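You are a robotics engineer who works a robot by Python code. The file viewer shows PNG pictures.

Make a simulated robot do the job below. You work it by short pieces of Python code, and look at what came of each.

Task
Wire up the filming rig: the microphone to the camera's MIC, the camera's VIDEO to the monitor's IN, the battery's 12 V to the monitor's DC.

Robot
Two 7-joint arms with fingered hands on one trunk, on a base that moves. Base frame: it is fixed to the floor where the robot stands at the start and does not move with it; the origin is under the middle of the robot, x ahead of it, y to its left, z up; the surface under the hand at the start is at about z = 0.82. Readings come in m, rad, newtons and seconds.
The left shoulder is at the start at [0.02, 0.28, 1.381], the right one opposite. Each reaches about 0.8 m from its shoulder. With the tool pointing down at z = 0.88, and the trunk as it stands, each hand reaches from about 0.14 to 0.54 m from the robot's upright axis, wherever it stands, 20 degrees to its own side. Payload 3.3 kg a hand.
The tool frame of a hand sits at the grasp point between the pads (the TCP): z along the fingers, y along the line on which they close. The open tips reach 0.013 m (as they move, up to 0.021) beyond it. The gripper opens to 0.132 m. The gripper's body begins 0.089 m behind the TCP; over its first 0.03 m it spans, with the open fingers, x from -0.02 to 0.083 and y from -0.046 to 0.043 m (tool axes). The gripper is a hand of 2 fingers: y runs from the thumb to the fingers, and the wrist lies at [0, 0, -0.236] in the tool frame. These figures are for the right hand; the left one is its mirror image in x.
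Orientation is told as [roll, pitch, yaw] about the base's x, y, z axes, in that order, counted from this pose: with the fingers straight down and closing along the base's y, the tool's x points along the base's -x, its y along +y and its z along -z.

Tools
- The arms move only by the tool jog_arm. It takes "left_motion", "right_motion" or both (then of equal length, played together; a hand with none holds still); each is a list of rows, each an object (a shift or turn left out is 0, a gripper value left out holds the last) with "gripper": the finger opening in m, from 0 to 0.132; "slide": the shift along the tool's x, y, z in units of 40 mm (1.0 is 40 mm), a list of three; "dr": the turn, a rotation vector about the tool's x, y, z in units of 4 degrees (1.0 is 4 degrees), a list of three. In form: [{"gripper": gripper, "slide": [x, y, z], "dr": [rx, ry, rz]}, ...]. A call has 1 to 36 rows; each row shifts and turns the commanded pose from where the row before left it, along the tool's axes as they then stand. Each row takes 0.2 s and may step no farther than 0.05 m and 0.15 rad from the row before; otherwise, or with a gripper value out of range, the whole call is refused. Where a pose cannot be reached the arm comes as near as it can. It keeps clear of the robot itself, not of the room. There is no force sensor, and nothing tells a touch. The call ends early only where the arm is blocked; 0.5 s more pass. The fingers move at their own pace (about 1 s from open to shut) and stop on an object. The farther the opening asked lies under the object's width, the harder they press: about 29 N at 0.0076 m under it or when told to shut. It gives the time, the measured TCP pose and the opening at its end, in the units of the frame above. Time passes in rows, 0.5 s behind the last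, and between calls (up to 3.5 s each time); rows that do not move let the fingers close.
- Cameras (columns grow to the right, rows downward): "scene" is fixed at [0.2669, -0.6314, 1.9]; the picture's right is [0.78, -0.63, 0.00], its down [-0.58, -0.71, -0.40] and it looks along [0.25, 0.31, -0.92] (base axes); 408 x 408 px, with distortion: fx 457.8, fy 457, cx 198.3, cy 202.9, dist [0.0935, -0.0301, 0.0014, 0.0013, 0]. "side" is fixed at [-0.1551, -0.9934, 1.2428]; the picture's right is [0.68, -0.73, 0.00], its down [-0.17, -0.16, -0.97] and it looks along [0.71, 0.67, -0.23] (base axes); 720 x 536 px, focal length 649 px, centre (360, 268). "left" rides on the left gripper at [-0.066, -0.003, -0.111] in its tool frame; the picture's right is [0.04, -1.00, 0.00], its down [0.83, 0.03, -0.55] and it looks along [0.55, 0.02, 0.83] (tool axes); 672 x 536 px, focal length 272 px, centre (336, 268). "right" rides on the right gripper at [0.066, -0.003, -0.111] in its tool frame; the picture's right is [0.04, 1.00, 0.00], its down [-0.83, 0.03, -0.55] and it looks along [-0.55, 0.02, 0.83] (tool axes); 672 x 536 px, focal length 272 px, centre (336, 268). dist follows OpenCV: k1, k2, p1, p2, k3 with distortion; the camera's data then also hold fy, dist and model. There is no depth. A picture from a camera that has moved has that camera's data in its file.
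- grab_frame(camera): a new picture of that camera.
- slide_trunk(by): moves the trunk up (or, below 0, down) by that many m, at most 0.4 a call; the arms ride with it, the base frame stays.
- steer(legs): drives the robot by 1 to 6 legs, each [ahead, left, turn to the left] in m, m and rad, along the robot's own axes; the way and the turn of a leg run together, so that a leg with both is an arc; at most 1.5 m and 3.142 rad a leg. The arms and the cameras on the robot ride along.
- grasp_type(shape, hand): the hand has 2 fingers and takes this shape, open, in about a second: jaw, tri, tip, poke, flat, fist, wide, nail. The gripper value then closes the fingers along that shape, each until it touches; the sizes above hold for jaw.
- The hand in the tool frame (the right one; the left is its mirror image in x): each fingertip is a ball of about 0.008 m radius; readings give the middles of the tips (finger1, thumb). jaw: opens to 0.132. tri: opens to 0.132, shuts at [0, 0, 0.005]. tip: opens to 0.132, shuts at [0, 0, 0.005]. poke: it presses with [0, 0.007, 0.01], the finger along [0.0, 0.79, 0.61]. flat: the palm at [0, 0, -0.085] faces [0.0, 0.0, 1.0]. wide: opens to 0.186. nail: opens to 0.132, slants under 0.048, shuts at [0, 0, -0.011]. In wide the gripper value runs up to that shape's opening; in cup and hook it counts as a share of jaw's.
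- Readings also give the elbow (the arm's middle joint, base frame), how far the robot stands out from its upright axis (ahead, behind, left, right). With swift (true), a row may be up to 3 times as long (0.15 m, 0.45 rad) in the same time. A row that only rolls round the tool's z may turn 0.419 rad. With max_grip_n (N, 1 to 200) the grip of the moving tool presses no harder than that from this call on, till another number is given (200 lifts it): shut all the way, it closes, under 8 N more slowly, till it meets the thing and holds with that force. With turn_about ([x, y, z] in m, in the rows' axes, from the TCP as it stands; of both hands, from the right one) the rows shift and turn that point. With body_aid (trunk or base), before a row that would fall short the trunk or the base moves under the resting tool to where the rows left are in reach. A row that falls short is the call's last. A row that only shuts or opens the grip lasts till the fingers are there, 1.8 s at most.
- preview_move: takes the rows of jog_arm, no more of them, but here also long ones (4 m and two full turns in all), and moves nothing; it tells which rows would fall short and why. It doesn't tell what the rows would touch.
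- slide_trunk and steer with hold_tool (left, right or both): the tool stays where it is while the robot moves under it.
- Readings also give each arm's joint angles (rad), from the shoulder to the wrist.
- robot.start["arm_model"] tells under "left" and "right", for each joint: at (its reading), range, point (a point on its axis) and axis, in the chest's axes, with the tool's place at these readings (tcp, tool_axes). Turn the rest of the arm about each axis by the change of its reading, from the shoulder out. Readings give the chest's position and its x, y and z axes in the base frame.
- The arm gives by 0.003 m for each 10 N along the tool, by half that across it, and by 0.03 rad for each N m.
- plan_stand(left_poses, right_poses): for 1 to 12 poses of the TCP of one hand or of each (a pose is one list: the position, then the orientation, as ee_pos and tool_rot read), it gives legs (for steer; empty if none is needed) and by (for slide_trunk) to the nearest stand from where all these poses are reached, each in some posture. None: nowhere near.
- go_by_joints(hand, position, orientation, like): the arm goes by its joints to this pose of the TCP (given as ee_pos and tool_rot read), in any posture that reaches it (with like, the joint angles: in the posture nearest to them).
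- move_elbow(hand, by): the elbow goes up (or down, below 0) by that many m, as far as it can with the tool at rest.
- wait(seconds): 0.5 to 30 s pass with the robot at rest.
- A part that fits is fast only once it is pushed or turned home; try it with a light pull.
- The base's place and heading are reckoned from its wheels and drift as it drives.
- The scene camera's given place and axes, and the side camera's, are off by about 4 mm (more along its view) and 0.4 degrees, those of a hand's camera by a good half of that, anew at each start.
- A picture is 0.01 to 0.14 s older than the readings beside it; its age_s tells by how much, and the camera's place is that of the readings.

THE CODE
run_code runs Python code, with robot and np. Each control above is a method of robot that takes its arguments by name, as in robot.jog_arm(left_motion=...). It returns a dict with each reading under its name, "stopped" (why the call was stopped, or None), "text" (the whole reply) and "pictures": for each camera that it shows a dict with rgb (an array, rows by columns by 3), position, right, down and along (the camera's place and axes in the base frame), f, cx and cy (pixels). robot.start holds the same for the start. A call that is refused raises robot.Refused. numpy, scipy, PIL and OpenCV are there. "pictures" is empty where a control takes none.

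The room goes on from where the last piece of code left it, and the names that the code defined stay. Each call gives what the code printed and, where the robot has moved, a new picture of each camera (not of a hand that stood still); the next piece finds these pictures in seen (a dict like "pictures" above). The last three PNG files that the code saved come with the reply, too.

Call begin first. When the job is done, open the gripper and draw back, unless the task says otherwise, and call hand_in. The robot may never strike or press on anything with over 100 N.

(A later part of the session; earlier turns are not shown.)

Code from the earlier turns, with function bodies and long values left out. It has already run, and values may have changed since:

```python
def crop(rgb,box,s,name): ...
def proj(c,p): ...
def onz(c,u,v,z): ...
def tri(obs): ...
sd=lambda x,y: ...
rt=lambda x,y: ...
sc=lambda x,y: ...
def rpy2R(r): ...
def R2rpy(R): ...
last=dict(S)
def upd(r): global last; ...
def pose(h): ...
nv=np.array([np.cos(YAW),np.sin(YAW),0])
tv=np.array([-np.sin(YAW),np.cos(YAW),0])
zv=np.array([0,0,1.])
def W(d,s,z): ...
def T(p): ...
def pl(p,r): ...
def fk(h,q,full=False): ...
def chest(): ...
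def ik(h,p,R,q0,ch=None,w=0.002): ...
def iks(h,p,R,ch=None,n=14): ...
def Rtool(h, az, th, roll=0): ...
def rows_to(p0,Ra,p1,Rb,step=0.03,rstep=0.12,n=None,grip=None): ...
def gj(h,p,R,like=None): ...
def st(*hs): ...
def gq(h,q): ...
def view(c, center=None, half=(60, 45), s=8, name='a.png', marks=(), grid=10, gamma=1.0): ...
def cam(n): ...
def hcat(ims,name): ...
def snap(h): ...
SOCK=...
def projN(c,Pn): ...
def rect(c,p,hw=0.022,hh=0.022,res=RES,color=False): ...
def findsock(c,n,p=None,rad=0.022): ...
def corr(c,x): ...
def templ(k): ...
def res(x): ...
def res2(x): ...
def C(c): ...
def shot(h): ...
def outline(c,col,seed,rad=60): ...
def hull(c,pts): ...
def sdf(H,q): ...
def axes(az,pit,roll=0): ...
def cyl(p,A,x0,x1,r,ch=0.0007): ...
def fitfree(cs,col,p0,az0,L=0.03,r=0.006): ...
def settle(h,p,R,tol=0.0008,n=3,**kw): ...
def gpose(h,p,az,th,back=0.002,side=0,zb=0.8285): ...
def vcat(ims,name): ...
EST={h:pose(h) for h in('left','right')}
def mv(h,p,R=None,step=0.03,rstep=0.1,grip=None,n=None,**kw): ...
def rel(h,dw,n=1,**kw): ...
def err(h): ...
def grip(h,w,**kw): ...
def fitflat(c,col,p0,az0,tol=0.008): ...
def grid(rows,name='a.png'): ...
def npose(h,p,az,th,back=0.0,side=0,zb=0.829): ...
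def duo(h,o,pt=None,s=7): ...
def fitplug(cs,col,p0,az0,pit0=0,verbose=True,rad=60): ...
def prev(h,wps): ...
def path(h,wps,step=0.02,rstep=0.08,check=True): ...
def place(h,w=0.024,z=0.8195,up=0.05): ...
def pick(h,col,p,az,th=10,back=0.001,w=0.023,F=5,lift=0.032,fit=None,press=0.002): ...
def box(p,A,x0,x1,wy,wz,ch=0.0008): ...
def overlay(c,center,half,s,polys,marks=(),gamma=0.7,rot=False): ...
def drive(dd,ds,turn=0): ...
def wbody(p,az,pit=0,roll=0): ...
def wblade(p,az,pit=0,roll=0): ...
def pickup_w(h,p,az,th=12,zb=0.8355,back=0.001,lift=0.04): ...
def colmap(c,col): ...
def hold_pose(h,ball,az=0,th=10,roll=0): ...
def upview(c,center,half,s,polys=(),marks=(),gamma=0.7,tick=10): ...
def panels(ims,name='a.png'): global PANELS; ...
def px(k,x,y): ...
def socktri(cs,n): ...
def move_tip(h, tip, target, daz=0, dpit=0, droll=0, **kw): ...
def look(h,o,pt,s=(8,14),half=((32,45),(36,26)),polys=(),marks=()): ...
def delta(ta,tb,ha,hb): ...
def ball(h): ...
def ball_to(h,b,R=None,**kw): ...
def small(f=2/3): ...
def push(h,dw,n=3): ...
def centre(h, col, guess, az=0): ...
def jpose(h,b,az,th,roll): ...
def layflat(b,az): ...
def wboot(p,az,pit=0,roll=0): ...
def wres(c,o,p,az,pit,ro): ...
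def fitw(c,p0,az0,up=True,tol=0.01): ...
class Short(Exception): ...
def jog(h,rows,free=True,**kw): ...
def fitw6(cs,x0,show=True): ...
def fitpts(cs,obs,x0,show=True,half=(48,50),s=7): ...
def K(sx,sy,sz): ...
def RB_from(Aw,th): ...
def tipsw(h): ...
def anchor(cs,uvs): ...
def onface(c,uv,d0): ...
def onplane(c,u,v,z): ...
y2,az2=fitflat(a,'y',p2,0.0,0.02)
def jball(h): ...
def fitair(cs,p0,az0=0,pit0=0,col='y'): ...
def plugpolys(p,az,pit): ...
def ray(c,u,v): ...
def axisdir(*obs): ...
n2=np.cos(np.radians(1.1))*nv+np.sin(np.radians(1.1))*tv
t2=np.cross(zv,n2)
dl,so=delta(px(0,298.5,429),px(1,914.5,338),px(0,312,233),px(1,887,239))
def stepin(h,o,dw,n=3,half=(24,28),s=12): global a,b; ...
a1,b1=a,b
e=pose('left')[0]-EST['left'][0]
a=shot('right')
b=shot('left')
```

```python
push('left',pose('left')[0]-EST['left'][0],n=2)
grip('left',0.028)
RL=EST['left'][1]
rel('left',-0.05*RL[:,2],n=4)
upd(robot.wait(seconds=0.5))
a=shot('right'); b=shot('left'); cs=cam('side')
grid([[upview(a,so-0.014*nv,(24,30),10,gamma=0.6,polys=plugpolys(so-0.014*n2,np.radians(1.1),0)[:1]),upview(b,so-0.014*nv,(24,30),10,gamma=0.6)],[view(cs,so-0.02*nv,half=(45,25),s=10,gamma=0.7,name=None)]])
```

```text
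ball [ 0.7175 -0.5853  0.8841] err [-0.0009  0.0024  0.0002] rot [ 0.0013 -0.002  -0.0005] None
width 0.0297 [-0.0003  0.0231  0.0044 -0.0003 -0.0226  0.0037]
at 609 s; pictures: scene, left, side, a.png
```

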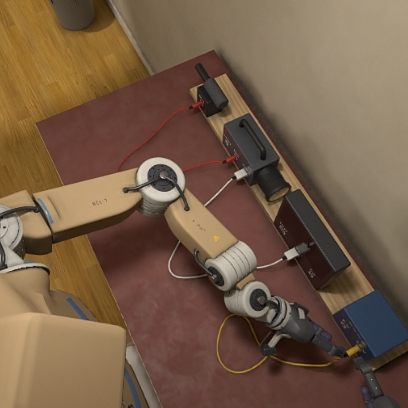

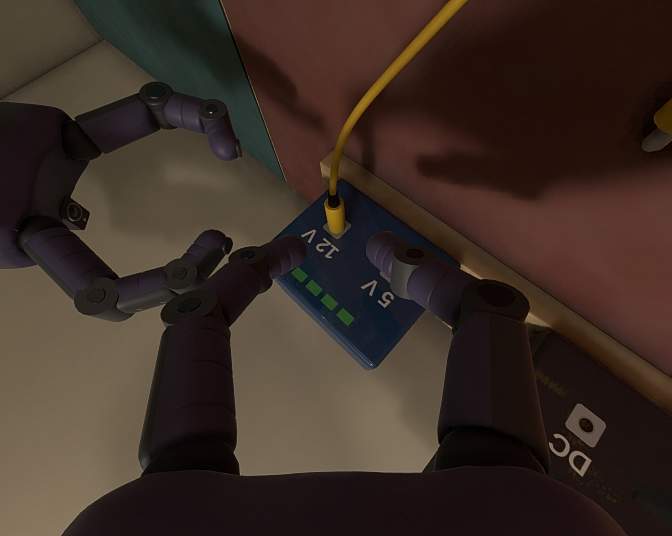

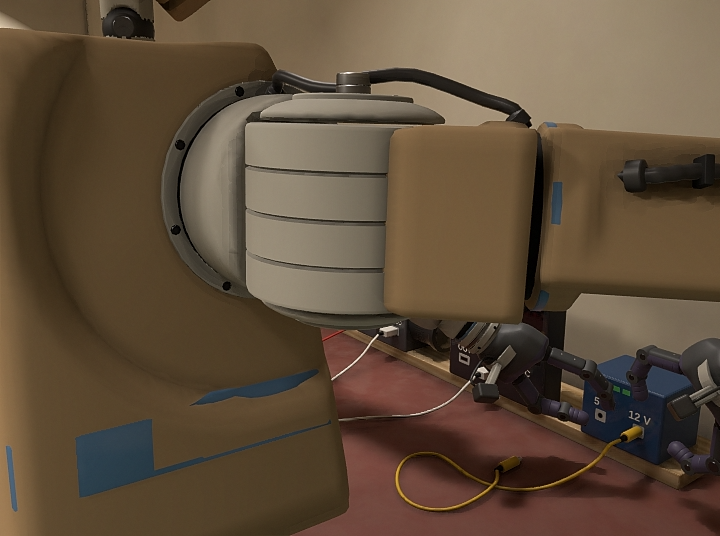

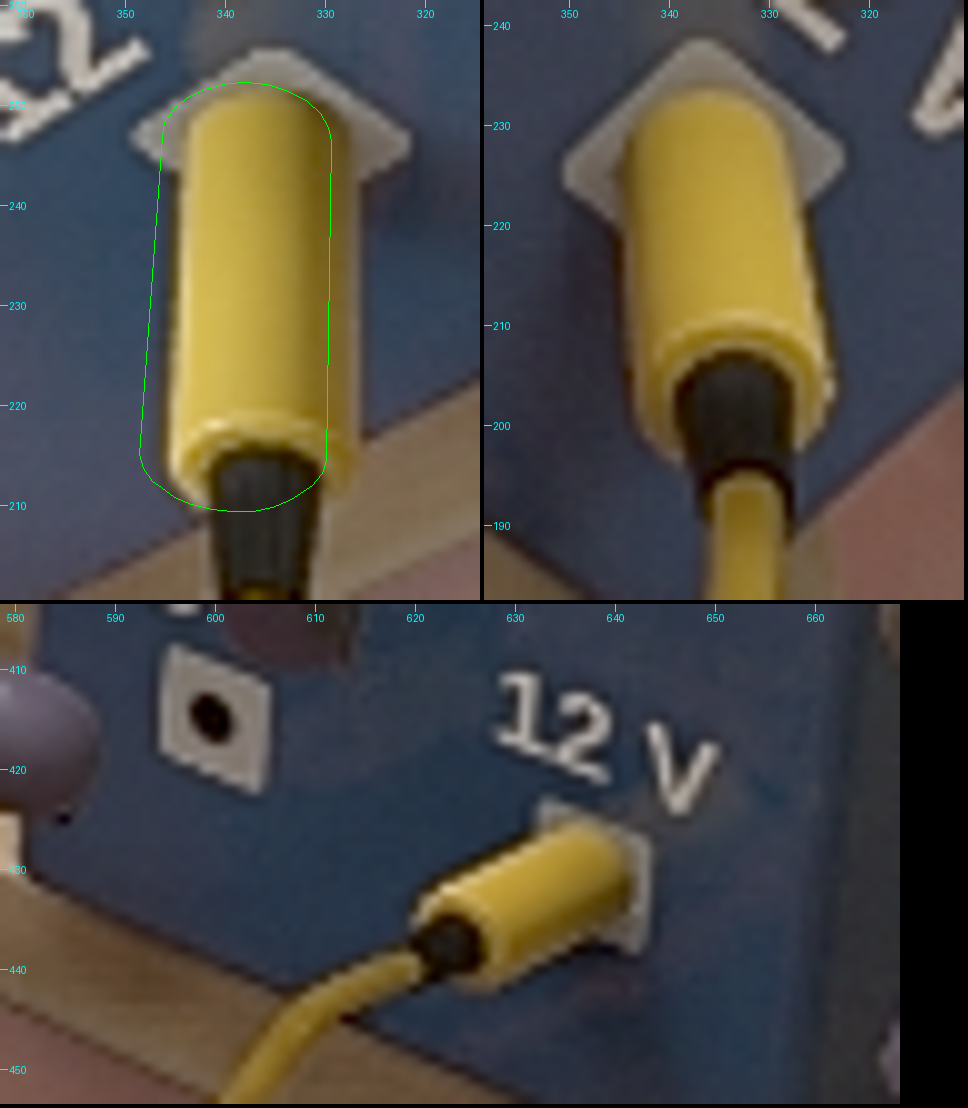

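```python
SOCK['v12']=so.copy()
rel('left',np.array([0,0,0.05])-0.02*nv+0.02*tv,n=3)
rel('right',np.array([0,0,0.03])-0.05*nv-0.02*tv,n=3)
c=shot('left'); y2,az2=fitflat(c,'y',y2,az2,0.02) if 0<proj(c,y2)[0]<660 else (y2,az2)
g,R=npose('left',y2,az2,10,back=-0.007)
prev('left',[(g+[0,0,0.10],R),(g,R),hold_pose('left',W(0.66,-0.47,0.87),0,10,-45)])
prev('right',[jpose('right',W(0.60,-0.60,0.96),0,35,45),jpose('right',W(0.645,-0.47,0.87),0,35,45),jpose('right',W(0.727,-0.425,0.875),0,35,45)])
st()
```

```text
flat [ 0.6261 -0.5028  0.826 ] az 3.1 med 0.29
left hand would fall short: row 6, 7, 8 (row 6: the arm would meet the robot's body; short by 0.009 m and 0.105 rad; another posture of the arm reaches the last pose; with body_aid the robot looks for a place from which the rows are in reach)
left fingertips at the last pose, as now bent (base frame): [[0.547, -0.622, 0.874], [0.553, -0.59, 0.843]]
right hand would fall short: row 9 (row 9: the arm would meet the other arm; short by 0.012 m and 0.0 rad; the last pose is in reach with the trunk moved by 0.05 m; with body_aid the robot looks for a place from which the rows are in reach)
right fingertips at the last pose, as now bent (base frame): [[0.62, -0.547, 0.907], [0.61, -0.593, 0.861]]
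left T [ 0.6749 -0.5451  0.956 ] rpy [ 0.894  0.439 -2.885] w 0.0292 q [ 1.388  0.194 -1.602  1.695 -0.562 -0.682  1.258] el [ 0.4897 -0.1533  1.1441]
right T [ 0.6562 -0.6581  0.9437] rpy [ 0.792 -0.126 -0.331] w 0.0496 q [ 1.618  0.963 -1.791  1.712 -0.651  0.365  0.984] el [ 0.4216 -0.9691  1.2024]
at 611 s; pictures: scene, right, left, side
```

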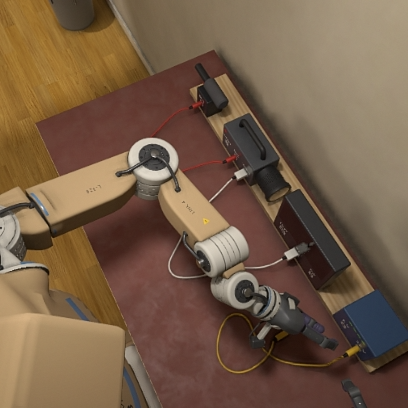

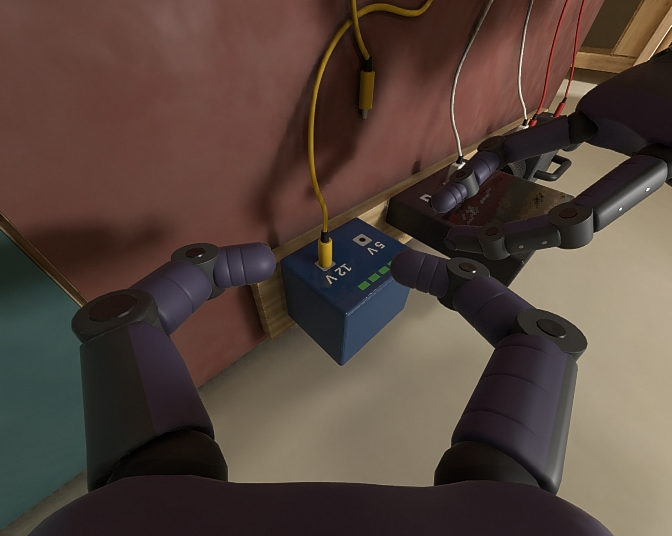

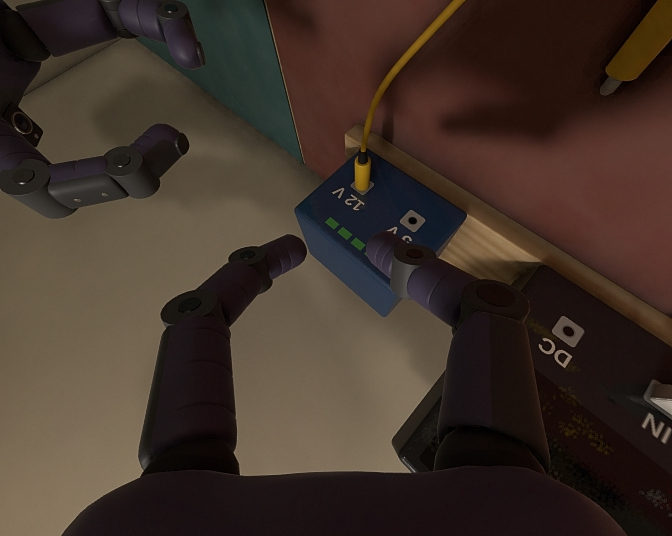

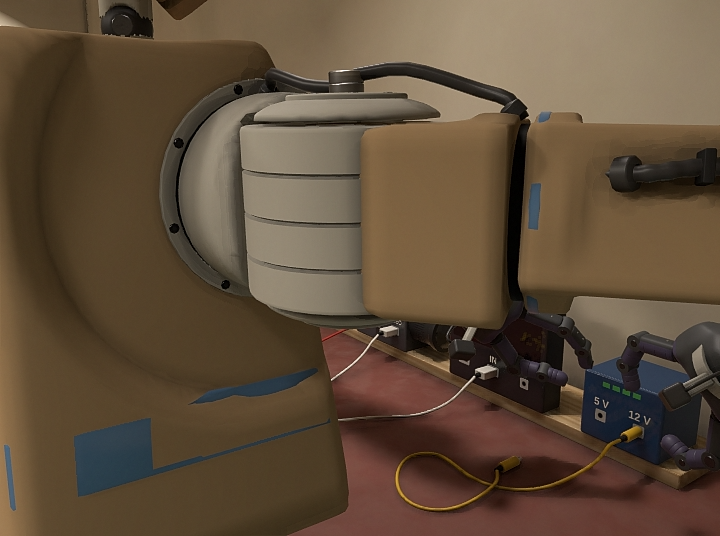

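```python
pR,RR=jpose('right',W(0.57,-0.64,0.97),0,35,45)
mv('right',pR,RR)
upd(robot.grasp_type(shape='jaw',hand='right')); EST['right']=pose('right'); grip('right',0.028,max_grip_n=20)
mv('left',g+[0,0,0.15]+0.03*tv,R)
upd(robot.move_elbow(hand='left',by=0.08)); EST['left']=pose('left')
st()
prev('left',[(g+[0,0,0.10],R),(g,R),hold_pose('left',W(0.66,-0.47,0.87),0,10,-45)])
```

```text
width 0.029 [-0.0001  0.0213  0.0052  0.0006 -0.0226  0.0042]
left T [ 0.6358 -0.4741  0.9685] rpy [0.021 0.18  2.998] w 0.0294 q [ 1.939 -0.3   -1.883  1.056 -1.311  0.311  1.405] el [ 0.4667 -0.2949  1.2857]
right T [ 0.5679 -0.6416  0.9743] rpy [ 0.885 -0.413 -0.664] w 0.0294 q [ 1.559  1.26  -1.855  2.522 -0.389 -0.539  1.107] el [ 0.3491 -1.0163  1.1904]
left hand would fall short: row 1, 2 (row 1: the arm would meet the robot's body; short by 0.028 m and 0.017 rad; another posture of the arm reaches the last pose; with body_aid the robot looks for a place from which the rows are in reach)
left fingertips at the last pose, as now bent (base frame): [[0.547, -0.622, 0.874], [0.553, -0.59, 0.842]]
at 619 s; pictures: scene, right, left, side
```

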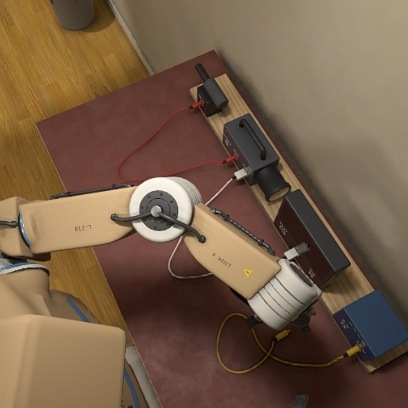

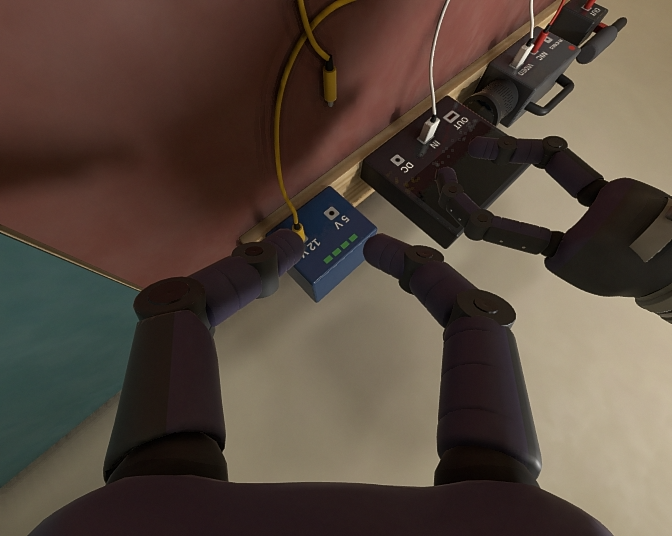

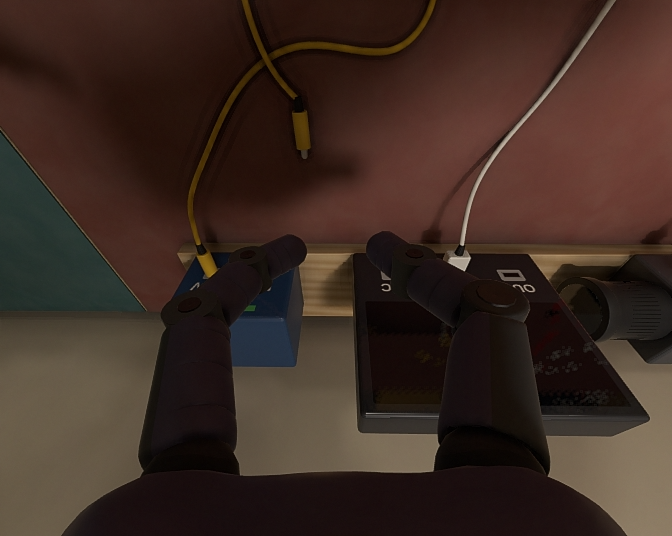

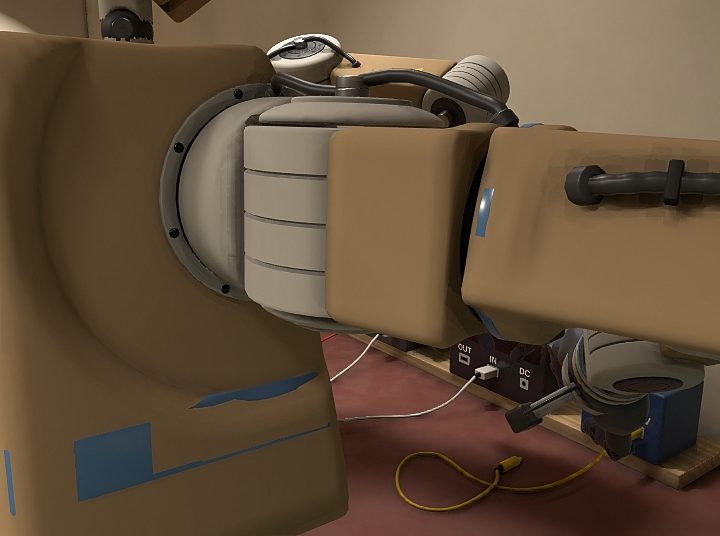

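```python
upd(robot.move_elbow(hand='left',by=-0.12)); EST['left']=pose('left')
st()
for th in (10,15):
    g,R=npose('left',y2,az2,th,back=-0.007)
    prev('left',[(g+[0,0,0.10],R),(g,R),hold_pose('left',W(0.66,-0.47,0.87),0,10,-45)])
```

```text
left T [ 0.636  -0.4741  0.9685] rpy [0.024 0.18  2.998] w 0.0294 q [ 1.873 -0.295 -1.756  0.991 -1.422  0.197  1.325] el [ 0.4689 -0.2928  1.275 ]
right T [ 0.5681 -0.6415  0.9743] rpy [ 0.885 -0.412 -0.662] w 0.0294 q [ 1.562  1.26  -1.855  2.524 -0.393 -0.539  1.11 ] el [ 0.3491 -1.0163  1.1904]
left hand would fall short: row 1, 2, 4 (row 1: the arm would meet the robot's body; short by 0.023 m and 0.017 rad; another posture of the arm reaches the last pose; with body_aid the robot looks for a place from which the rows are in reach)
left fingertips at the last pose, as now bent (base frame): [[0.547, -0.621, 0.874], [0.553, -0.59, 0.843]]
left hand would fall short: row 1, 2 (row 1: the arm would meet the robot's body; short by 0.019 m and 0.035 rad; another posture of the arm reaches the last pose; with body_aid the robot looks for a place from which the rows are in reach)
left fingertips at the last pose, as now bent (base frame): [[0.547, -0.622, 0.874], [0.553, -0.59, 0.843]]
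at 620 s; pictures: scene, side
```

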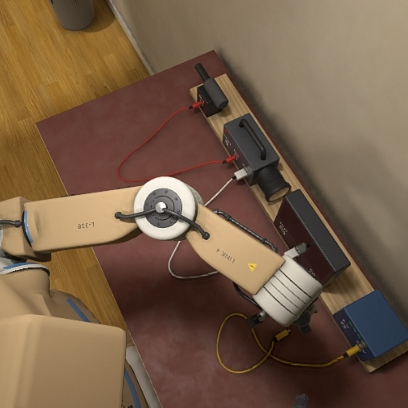

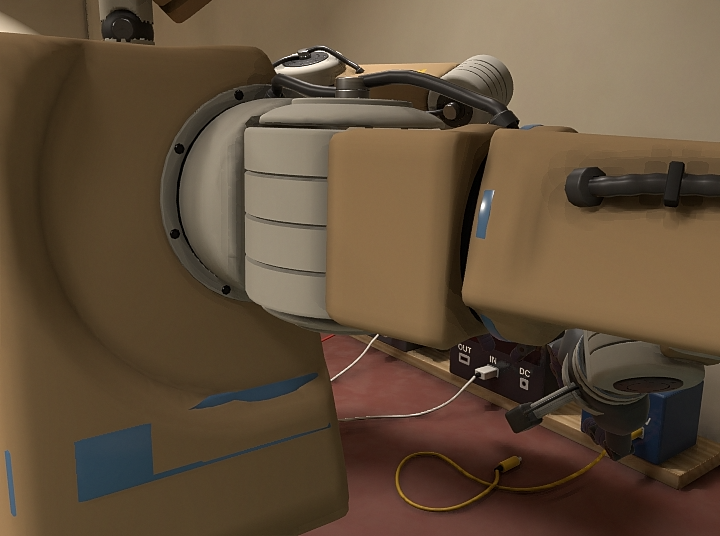

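```python
HB=W(0.645,-0.48,0.868)
pB,RB=jpose('left',HB,0,35,-45)
mv('left',W(0.62,-0.40,0.98),Rtool('left',0,25,-30))
mv('left',pB-0.13*RB[:,2]+0.03*nv+0.02*tv,RB)
upd(robot.grasp_type(shape='nail',hand='right')); EST['right']=pose('right'); grip('right',0.023)
g,R=npose('right',y2,az2,10,back=-0.007)
prev('right',[(g+[0,0,0.10],R),(g,R),hold_pose('right',W(0.66,-0.48,0.87),0,10,45)])
prev('left',[(pB,RB),jpose('left',W(0.68,-0.44,0.875),0,35,0),jpose('left',W(0.732,-0.425,0.875),1,35,0)])
st()
```

```text
width 0.0223 [-0.0003  0.0176 -0.0117 -0.0007 -0.0198 -0.0118]
every row is in reach
right fingertips at the last pose, as now bent (base frame): [[0.55, -0.593, 0.882], [0.545, -0.62, 0.855]]
every row is in reach
left fingertips at the last pose, as now bent (base frame): [[0.625, -0.587, 0.875], [0.633, -0.543, 0.876]]
left T [ 0.5977 -0.3807  0.9462] rpy [ 0.882  0.415 -2.89 ] w 0.0294 q [ 1.332  0.826 -1.642  2.281 -0.466 -0.679  1.148] el [0.4076 0.0094 1.145 ]
right T [ 0.5679 -0.641   0.9744] rpy [ 0.882 -0.414 -0.663] w 0.0223 q [ 1.559  1.264 -1.855  2.52  -0.387 -0.534  1.103] el [ 0.3475 -1.0202  1.1927]
at 626 s; pictures: scene, right, left, side
```

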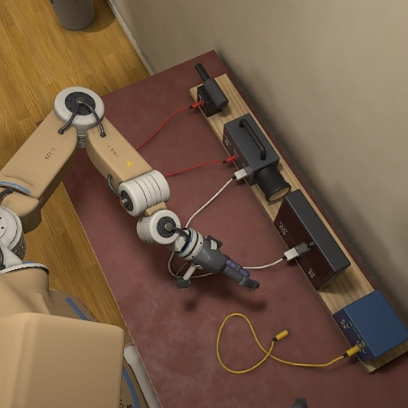

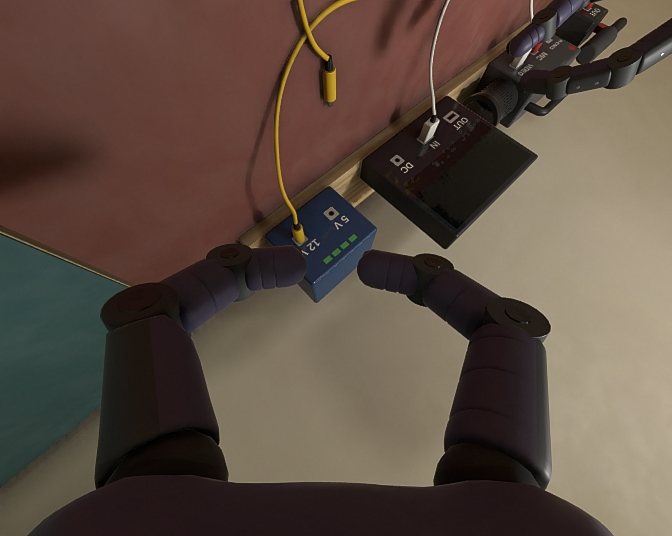

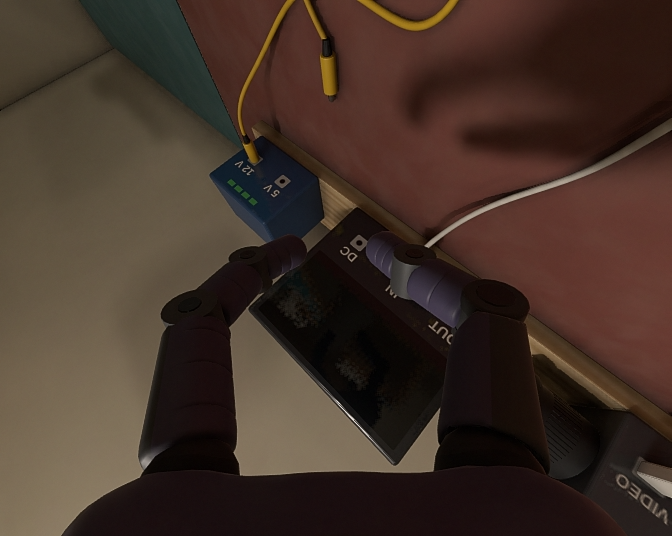

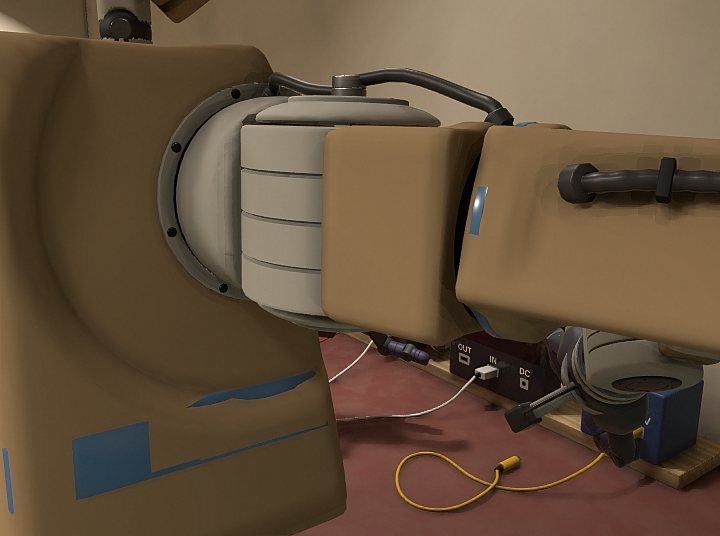

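```python
h='right'
mv(h,g+[0,0,0.11],R)
mv(h,g+[0,0,0.03],R)
upd(robot.wait(seconds=0.6))
c=shot(h); y2,az2=fitflat(c,'y',y2,az2); st()
view(c,y2,half=(70,70),s=5,gamma=0.7)
```

```text
flat [ 0.6247 -0.5076  0.826 ] az 2.6 med 0.63
left T [ 0.5969 -0.3788  0.9455] rpy [ 0.885  0.413 -2.889] w 0.0294 q [ 1.332  0.826 -1.642  2.285 -0.466 -0.684  1.148] el [0.4076 0.0094 1.145 ]
right T [ 0.6347 -0.5043  0.8472] rpy [ 0.003 -0.176 -0.151] w 0.0231 q [ 1.723 -0.127 -2.054  1.295 -1.089  0.08   1.435] el [ 0.5079 -0.6797  1.2251]
at 631 s; pictures: scene, right, side, a.png
```

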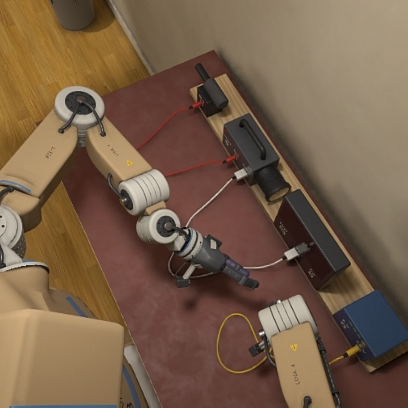

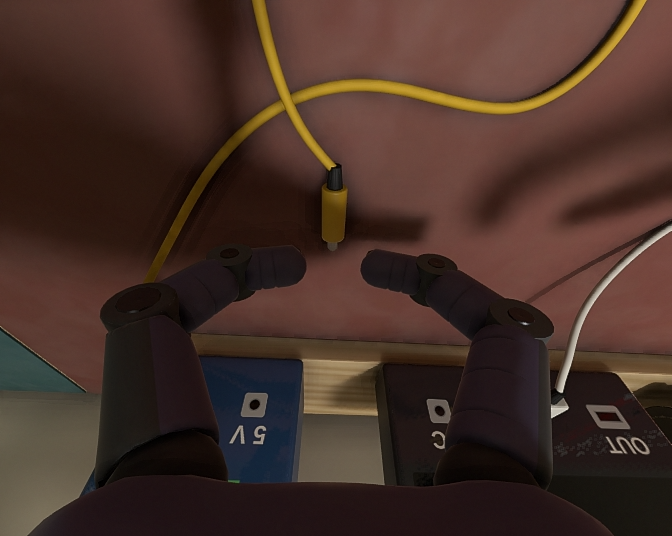

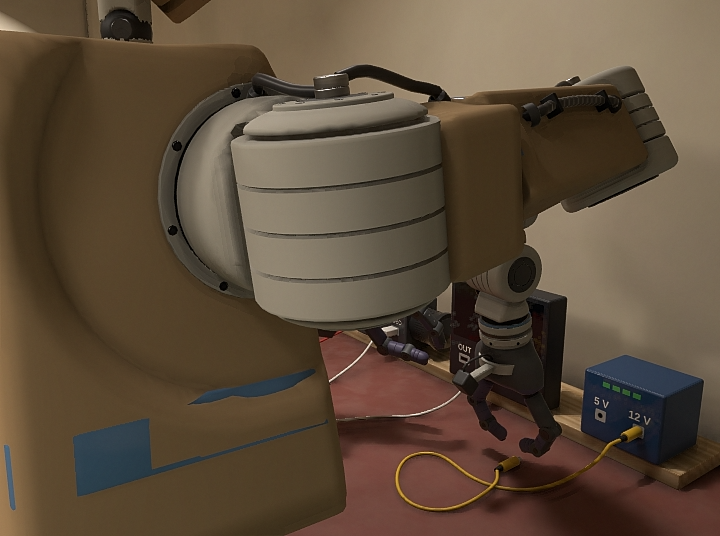

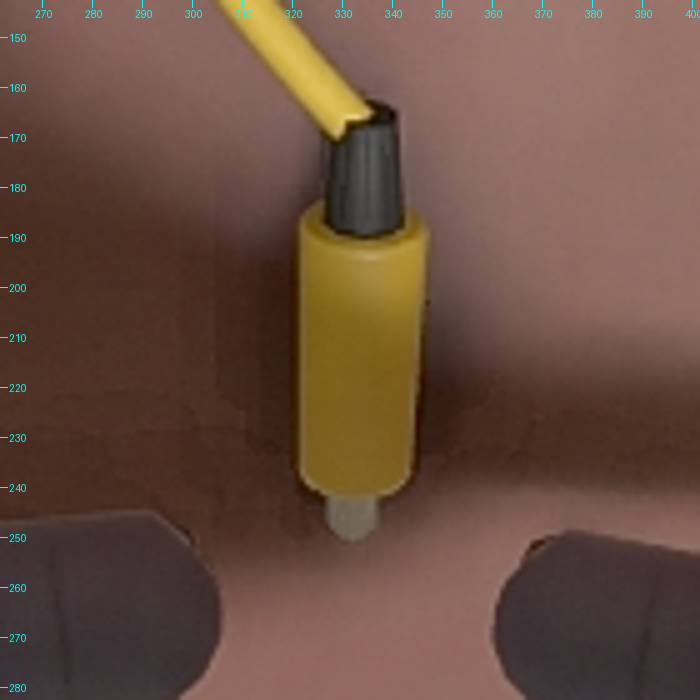

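```python
y2b=y2+0.002*tv
g,R=npose(h,y2b,az2,10,back=-0.007)
mv(h,g+[0,0,0.006],R,step=0.01); mv(h,g+[0,0,0.004],R)
upd(robot.wait(seconds=0.5))
off=centre(h,'y',None); print(err(h))
if abs(off)>0.0007:
    g=g+R[:,1]*off; mv(h,g+[0,0,0.004],R); upd(robot.wait(seconds=0.5)); off=centre(h,'y',None)
c=shot(h)
assert abs(off)<0.002
mv(h,g+[0,0,-0.002],R,step=0.003,free=False); print('err',err(h))
grip(h,0.0,max_grip_n=5); a=shot(h)
rel(h,np.array([0,0,0.016]),n=3); print('lifted',last[h+'_gripper_width']); b=shot(h)
grid([[view(k,(334,255),half=(50,55),s=4,gamma=0.7,name=None) for k in (c,a,b)]])
```

```text
plug at u 335.5 width 26 offset 0.0012
[ 0.0004 -0.0005  0.0006]
plug at u 332.5 width 26 offset -0.0001
err [0.0006 0.0013 0.0016]
width 0.0104 [ 0.0006  0.0116 -0.0106  0.0002 -0.0133 -0.0118]
lifted 0.0083
at 637 s; pictures: scene, right, side, a.png
```

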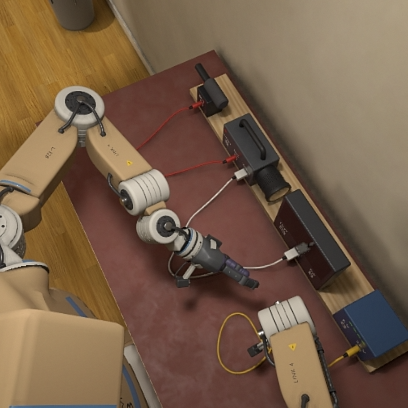

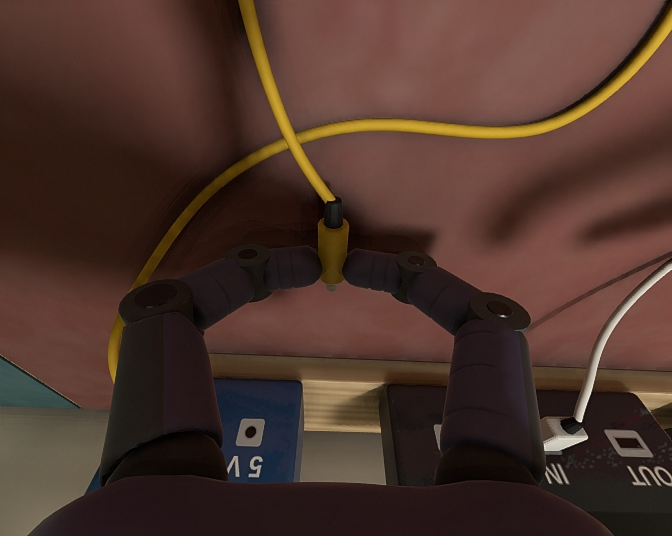

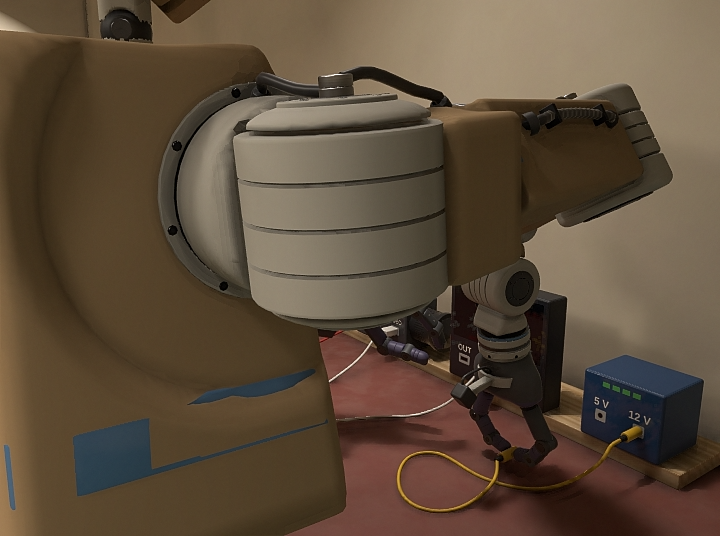

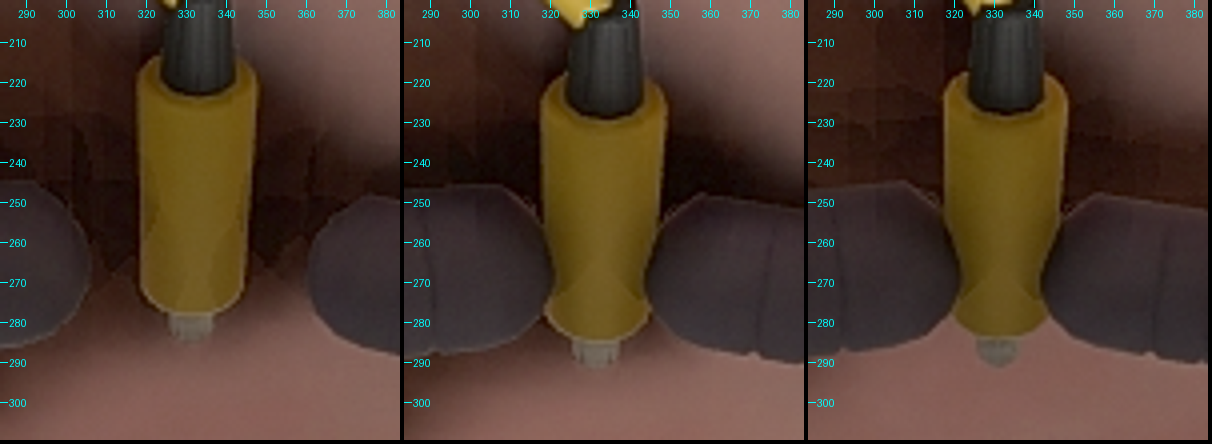

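```python
ok=path(h,[hold_pose(h,W(0.634,-0.497,0.855),1,10,0),hold_pose(h,W(0.64,-0.485,0.866),1,10,45)],step=0.01,rstep=0.07)
if ok:
    bA=ball(h); RA=pose(h)[1]; av=axes(np.radians(1),0,np.radians(45))@np.array([0,0,1.])
    ax0=bA-0.003*av
    print(T(bA),T(ax0))
    pB,RB=jpose('left',ax0-0.012*n2,1,35,-45)
    mv('left',pB-0.08*RB[:,2],RB)
    mv('left',pB-0.028*RB[:,2],RB,step=0.015)
    a=shot('right'); b=shot('left'); print(last['right_gripper_width'])
    grid([[view(a,(350,235),half=(70,65),s=4,gamma=0.7,name=None,marks=tipsw('left')),view(b,ax0,half=(65,65),s=4,gamma=0.6,name=None)]])
```

```text
[ 0.635  -0.4965  0.843 ] 0.0083
[ 0.6416 -0.4776  0.8581] 0.0083
[ 0.6397 -0.4855  0.8659] [ 0.6397 -0.4834  0.8638]
0.0083
at 643 s; pictures: scene, right, left, side, a.png
```

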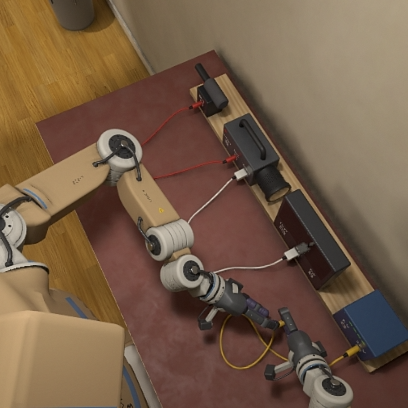

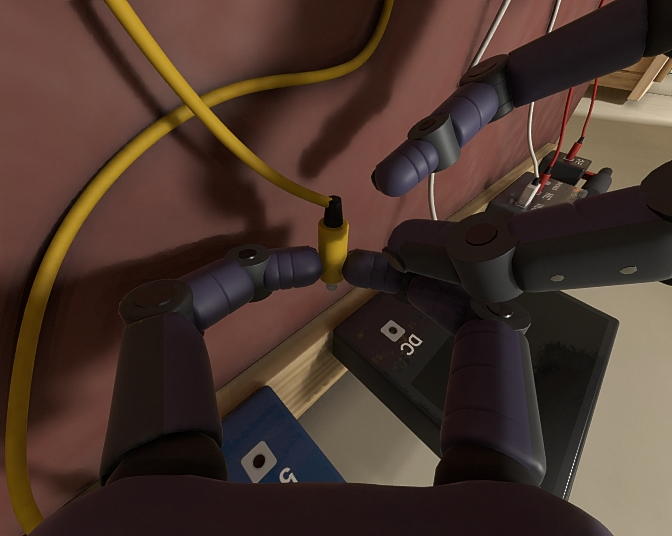

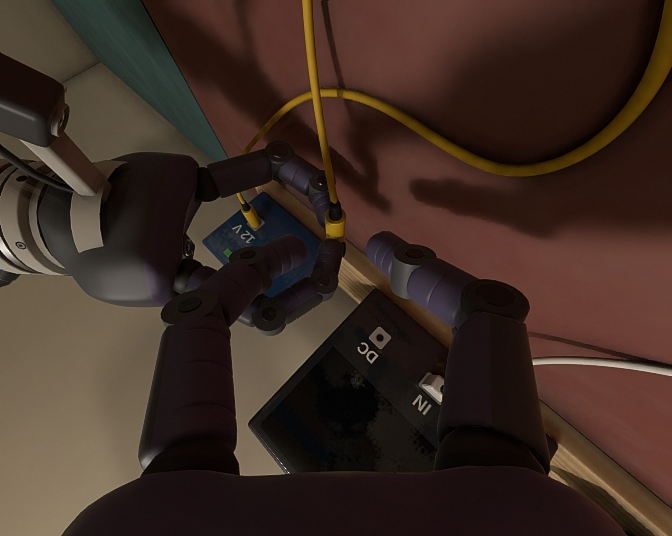

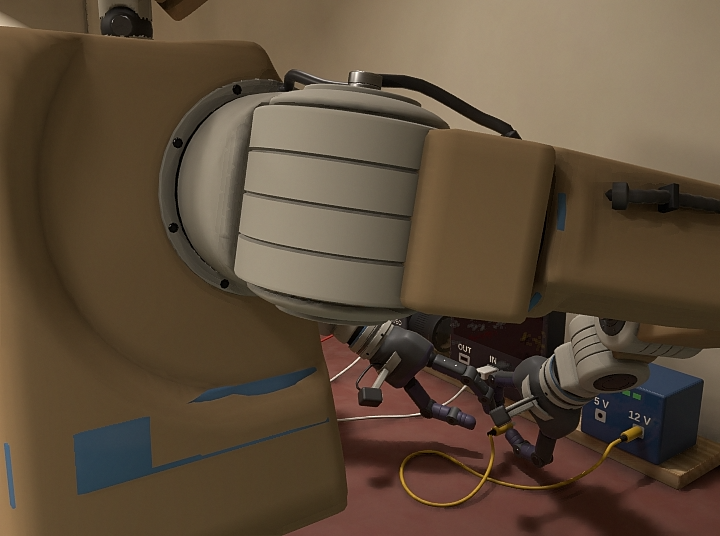

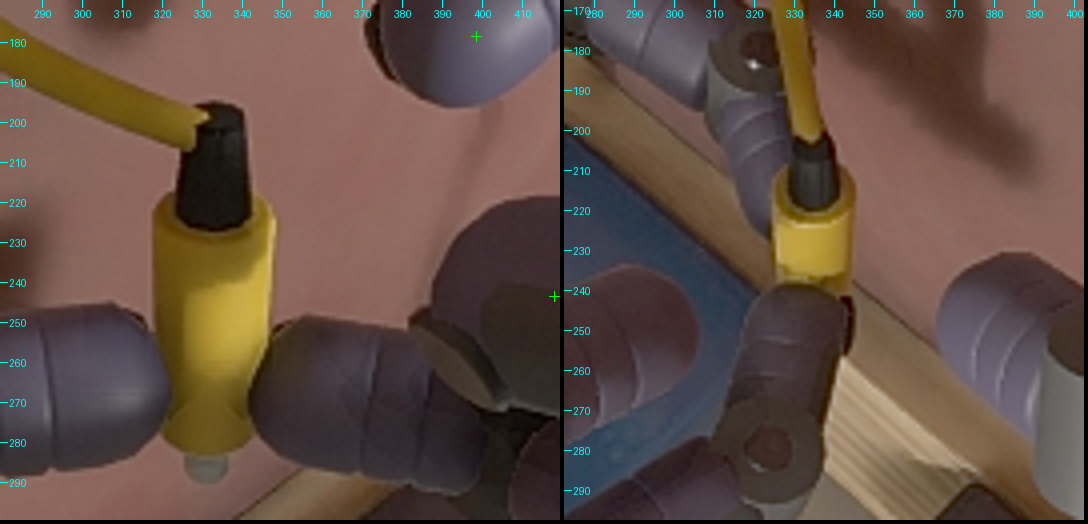

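```python
rear,r=tri([(a,333.2,223.5),(b,335,215.5)]); print(T(rear),r)
axisdir((a,(333.2,223.5),(331.2,284)),(b,(335,215.5),(334.6,236)))
G=rear+0.0072*n2
pB,RB=jpose('left',G,1,35,-45)
mv('left',pB-0.004*RB[:,2],RB,step=0.008)
upd(robot.wait(seconds=0.5))
a=shot('right'); b=shot('left'); print(last['right_gripper_width'],err('left'))
grid([[view(a,(335,245),half=(60,65),s=5,gamma=0.6,name=None,marks=tipsw('left')+[G]),view(b,G,half=(60,65),s=5,gamma=0.6,name=None,marks=tipsw('left')+[G])]])
```

```text
[ 0.6191 -0.4848  0.8632] [array([2.6, 2.1]), array([ 0.7, -2.3])]
az -0.9 pit 2.5
0.0083 [ 0.0003  0.0005 -0.0005]
at 645 s; pictures: scene, left, side, a.png
```

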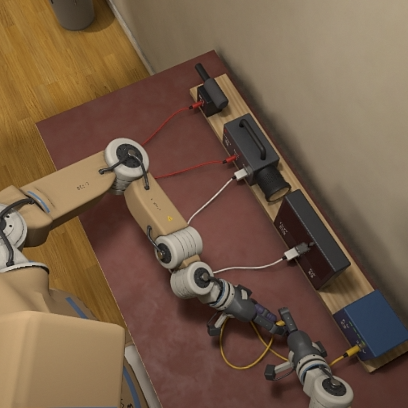

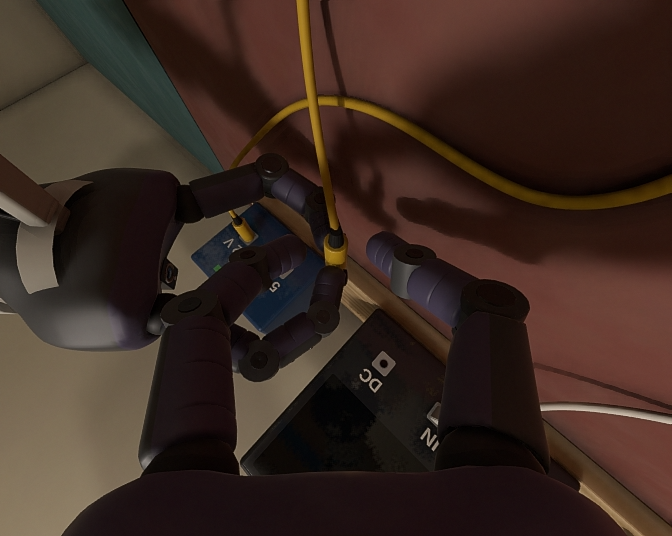

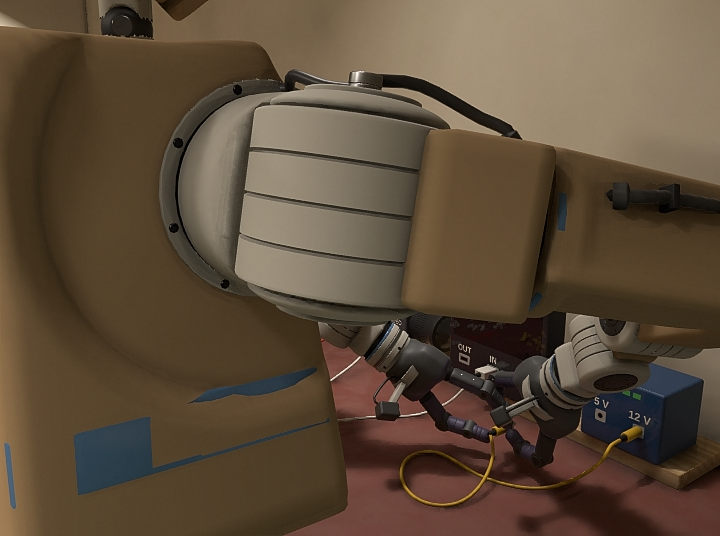

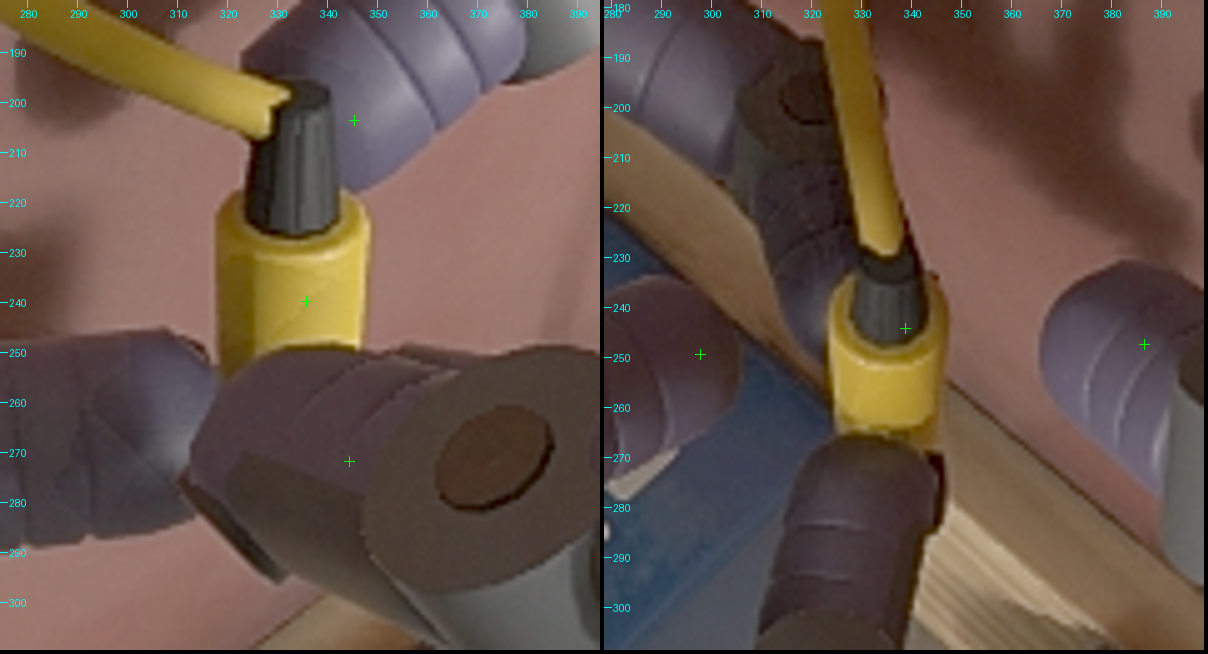

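```python
mv('left',pB-0.002*RB[:,2]+0.0008*n2-0.0008*RB[:,1],RB,step=0.006)
upd(robot.wait(seconds=0.5))
a0=shot('right'); b0=shot('left')
grip('left',0.0,max_grip_n=6)
a=shot('right'); b=shot('left'); print(last['right_gripper_width'],last['left_gripper_width'],err('left'))
grid([[view(k,(335,245),half=(55,55),s=4,gamma=0.6,name=None) for k in (a0,b0)],[view(k,(335,245),half=(55,55),s=4,gamma=0.6,name=None) for k in (a,b)]])
```

```text
width 0.0077 [ 0.      0.0121  0.0048  0.     -0.0123  0.0036]
0.0073 0.0077 [-0.0004  0.0007 -0.001 ]
at 647 s; pictures: scene, left, side, a.png
```

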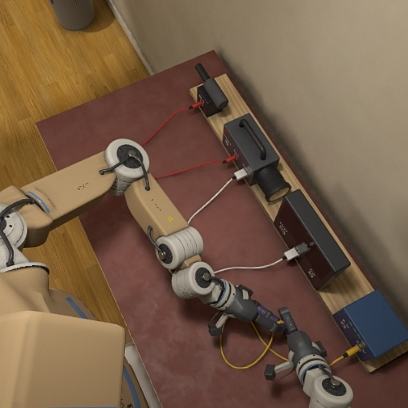

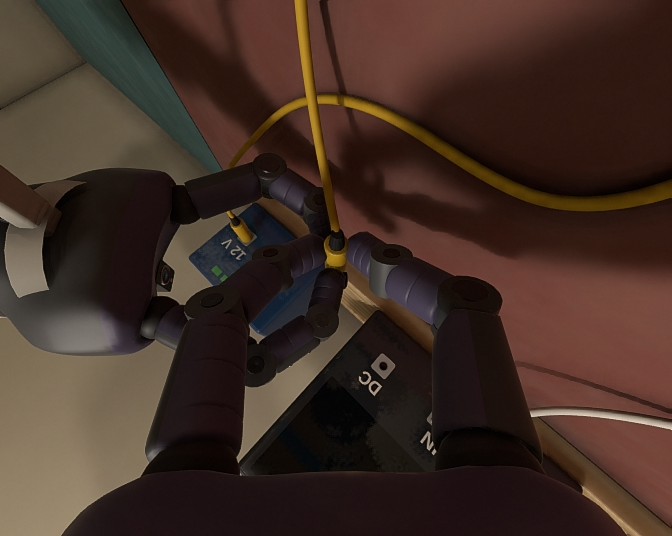

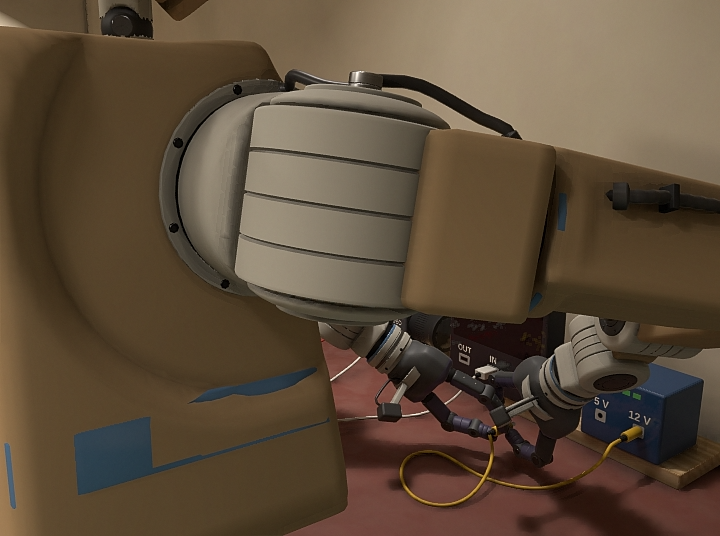

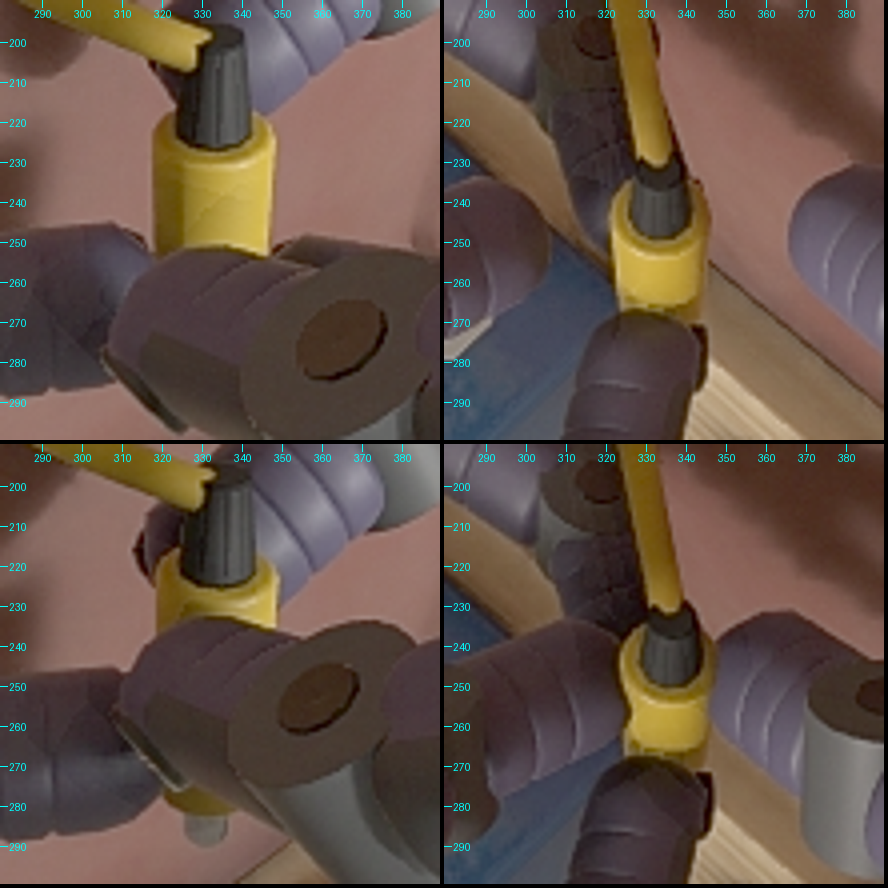

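```python
grip('left',0.0,max_grip_n=12)
grip('right',0.026)
rel('right',0.009*nv+0.002*av,n=2)
rel('right',0.004*nv+0.05*av,n=5)
a=shot('right'); b=shot('left'); print(last['right_gripper_width'],last['left_gripper_width'],err('left'))
pc=jball('left')+0.005*nv
panels([upview(a,pc,(30,45),9,gamma=0.6),upview(b,pc,(30,45),9,gamma=0.6)])
```

```text
width 0.0069 [ 0.0004  0.0114  0.006   0.     -0.0123  0.0036]
width 0.0255 [-0.0003  0.0214 -0.0109 -0.0003 -0.0211 -0.012 ]
0.0255 0.0065 [-0.0004  0.0006 -0.001 ]
at 652 s; pictures: scene, right, side, a.png
```

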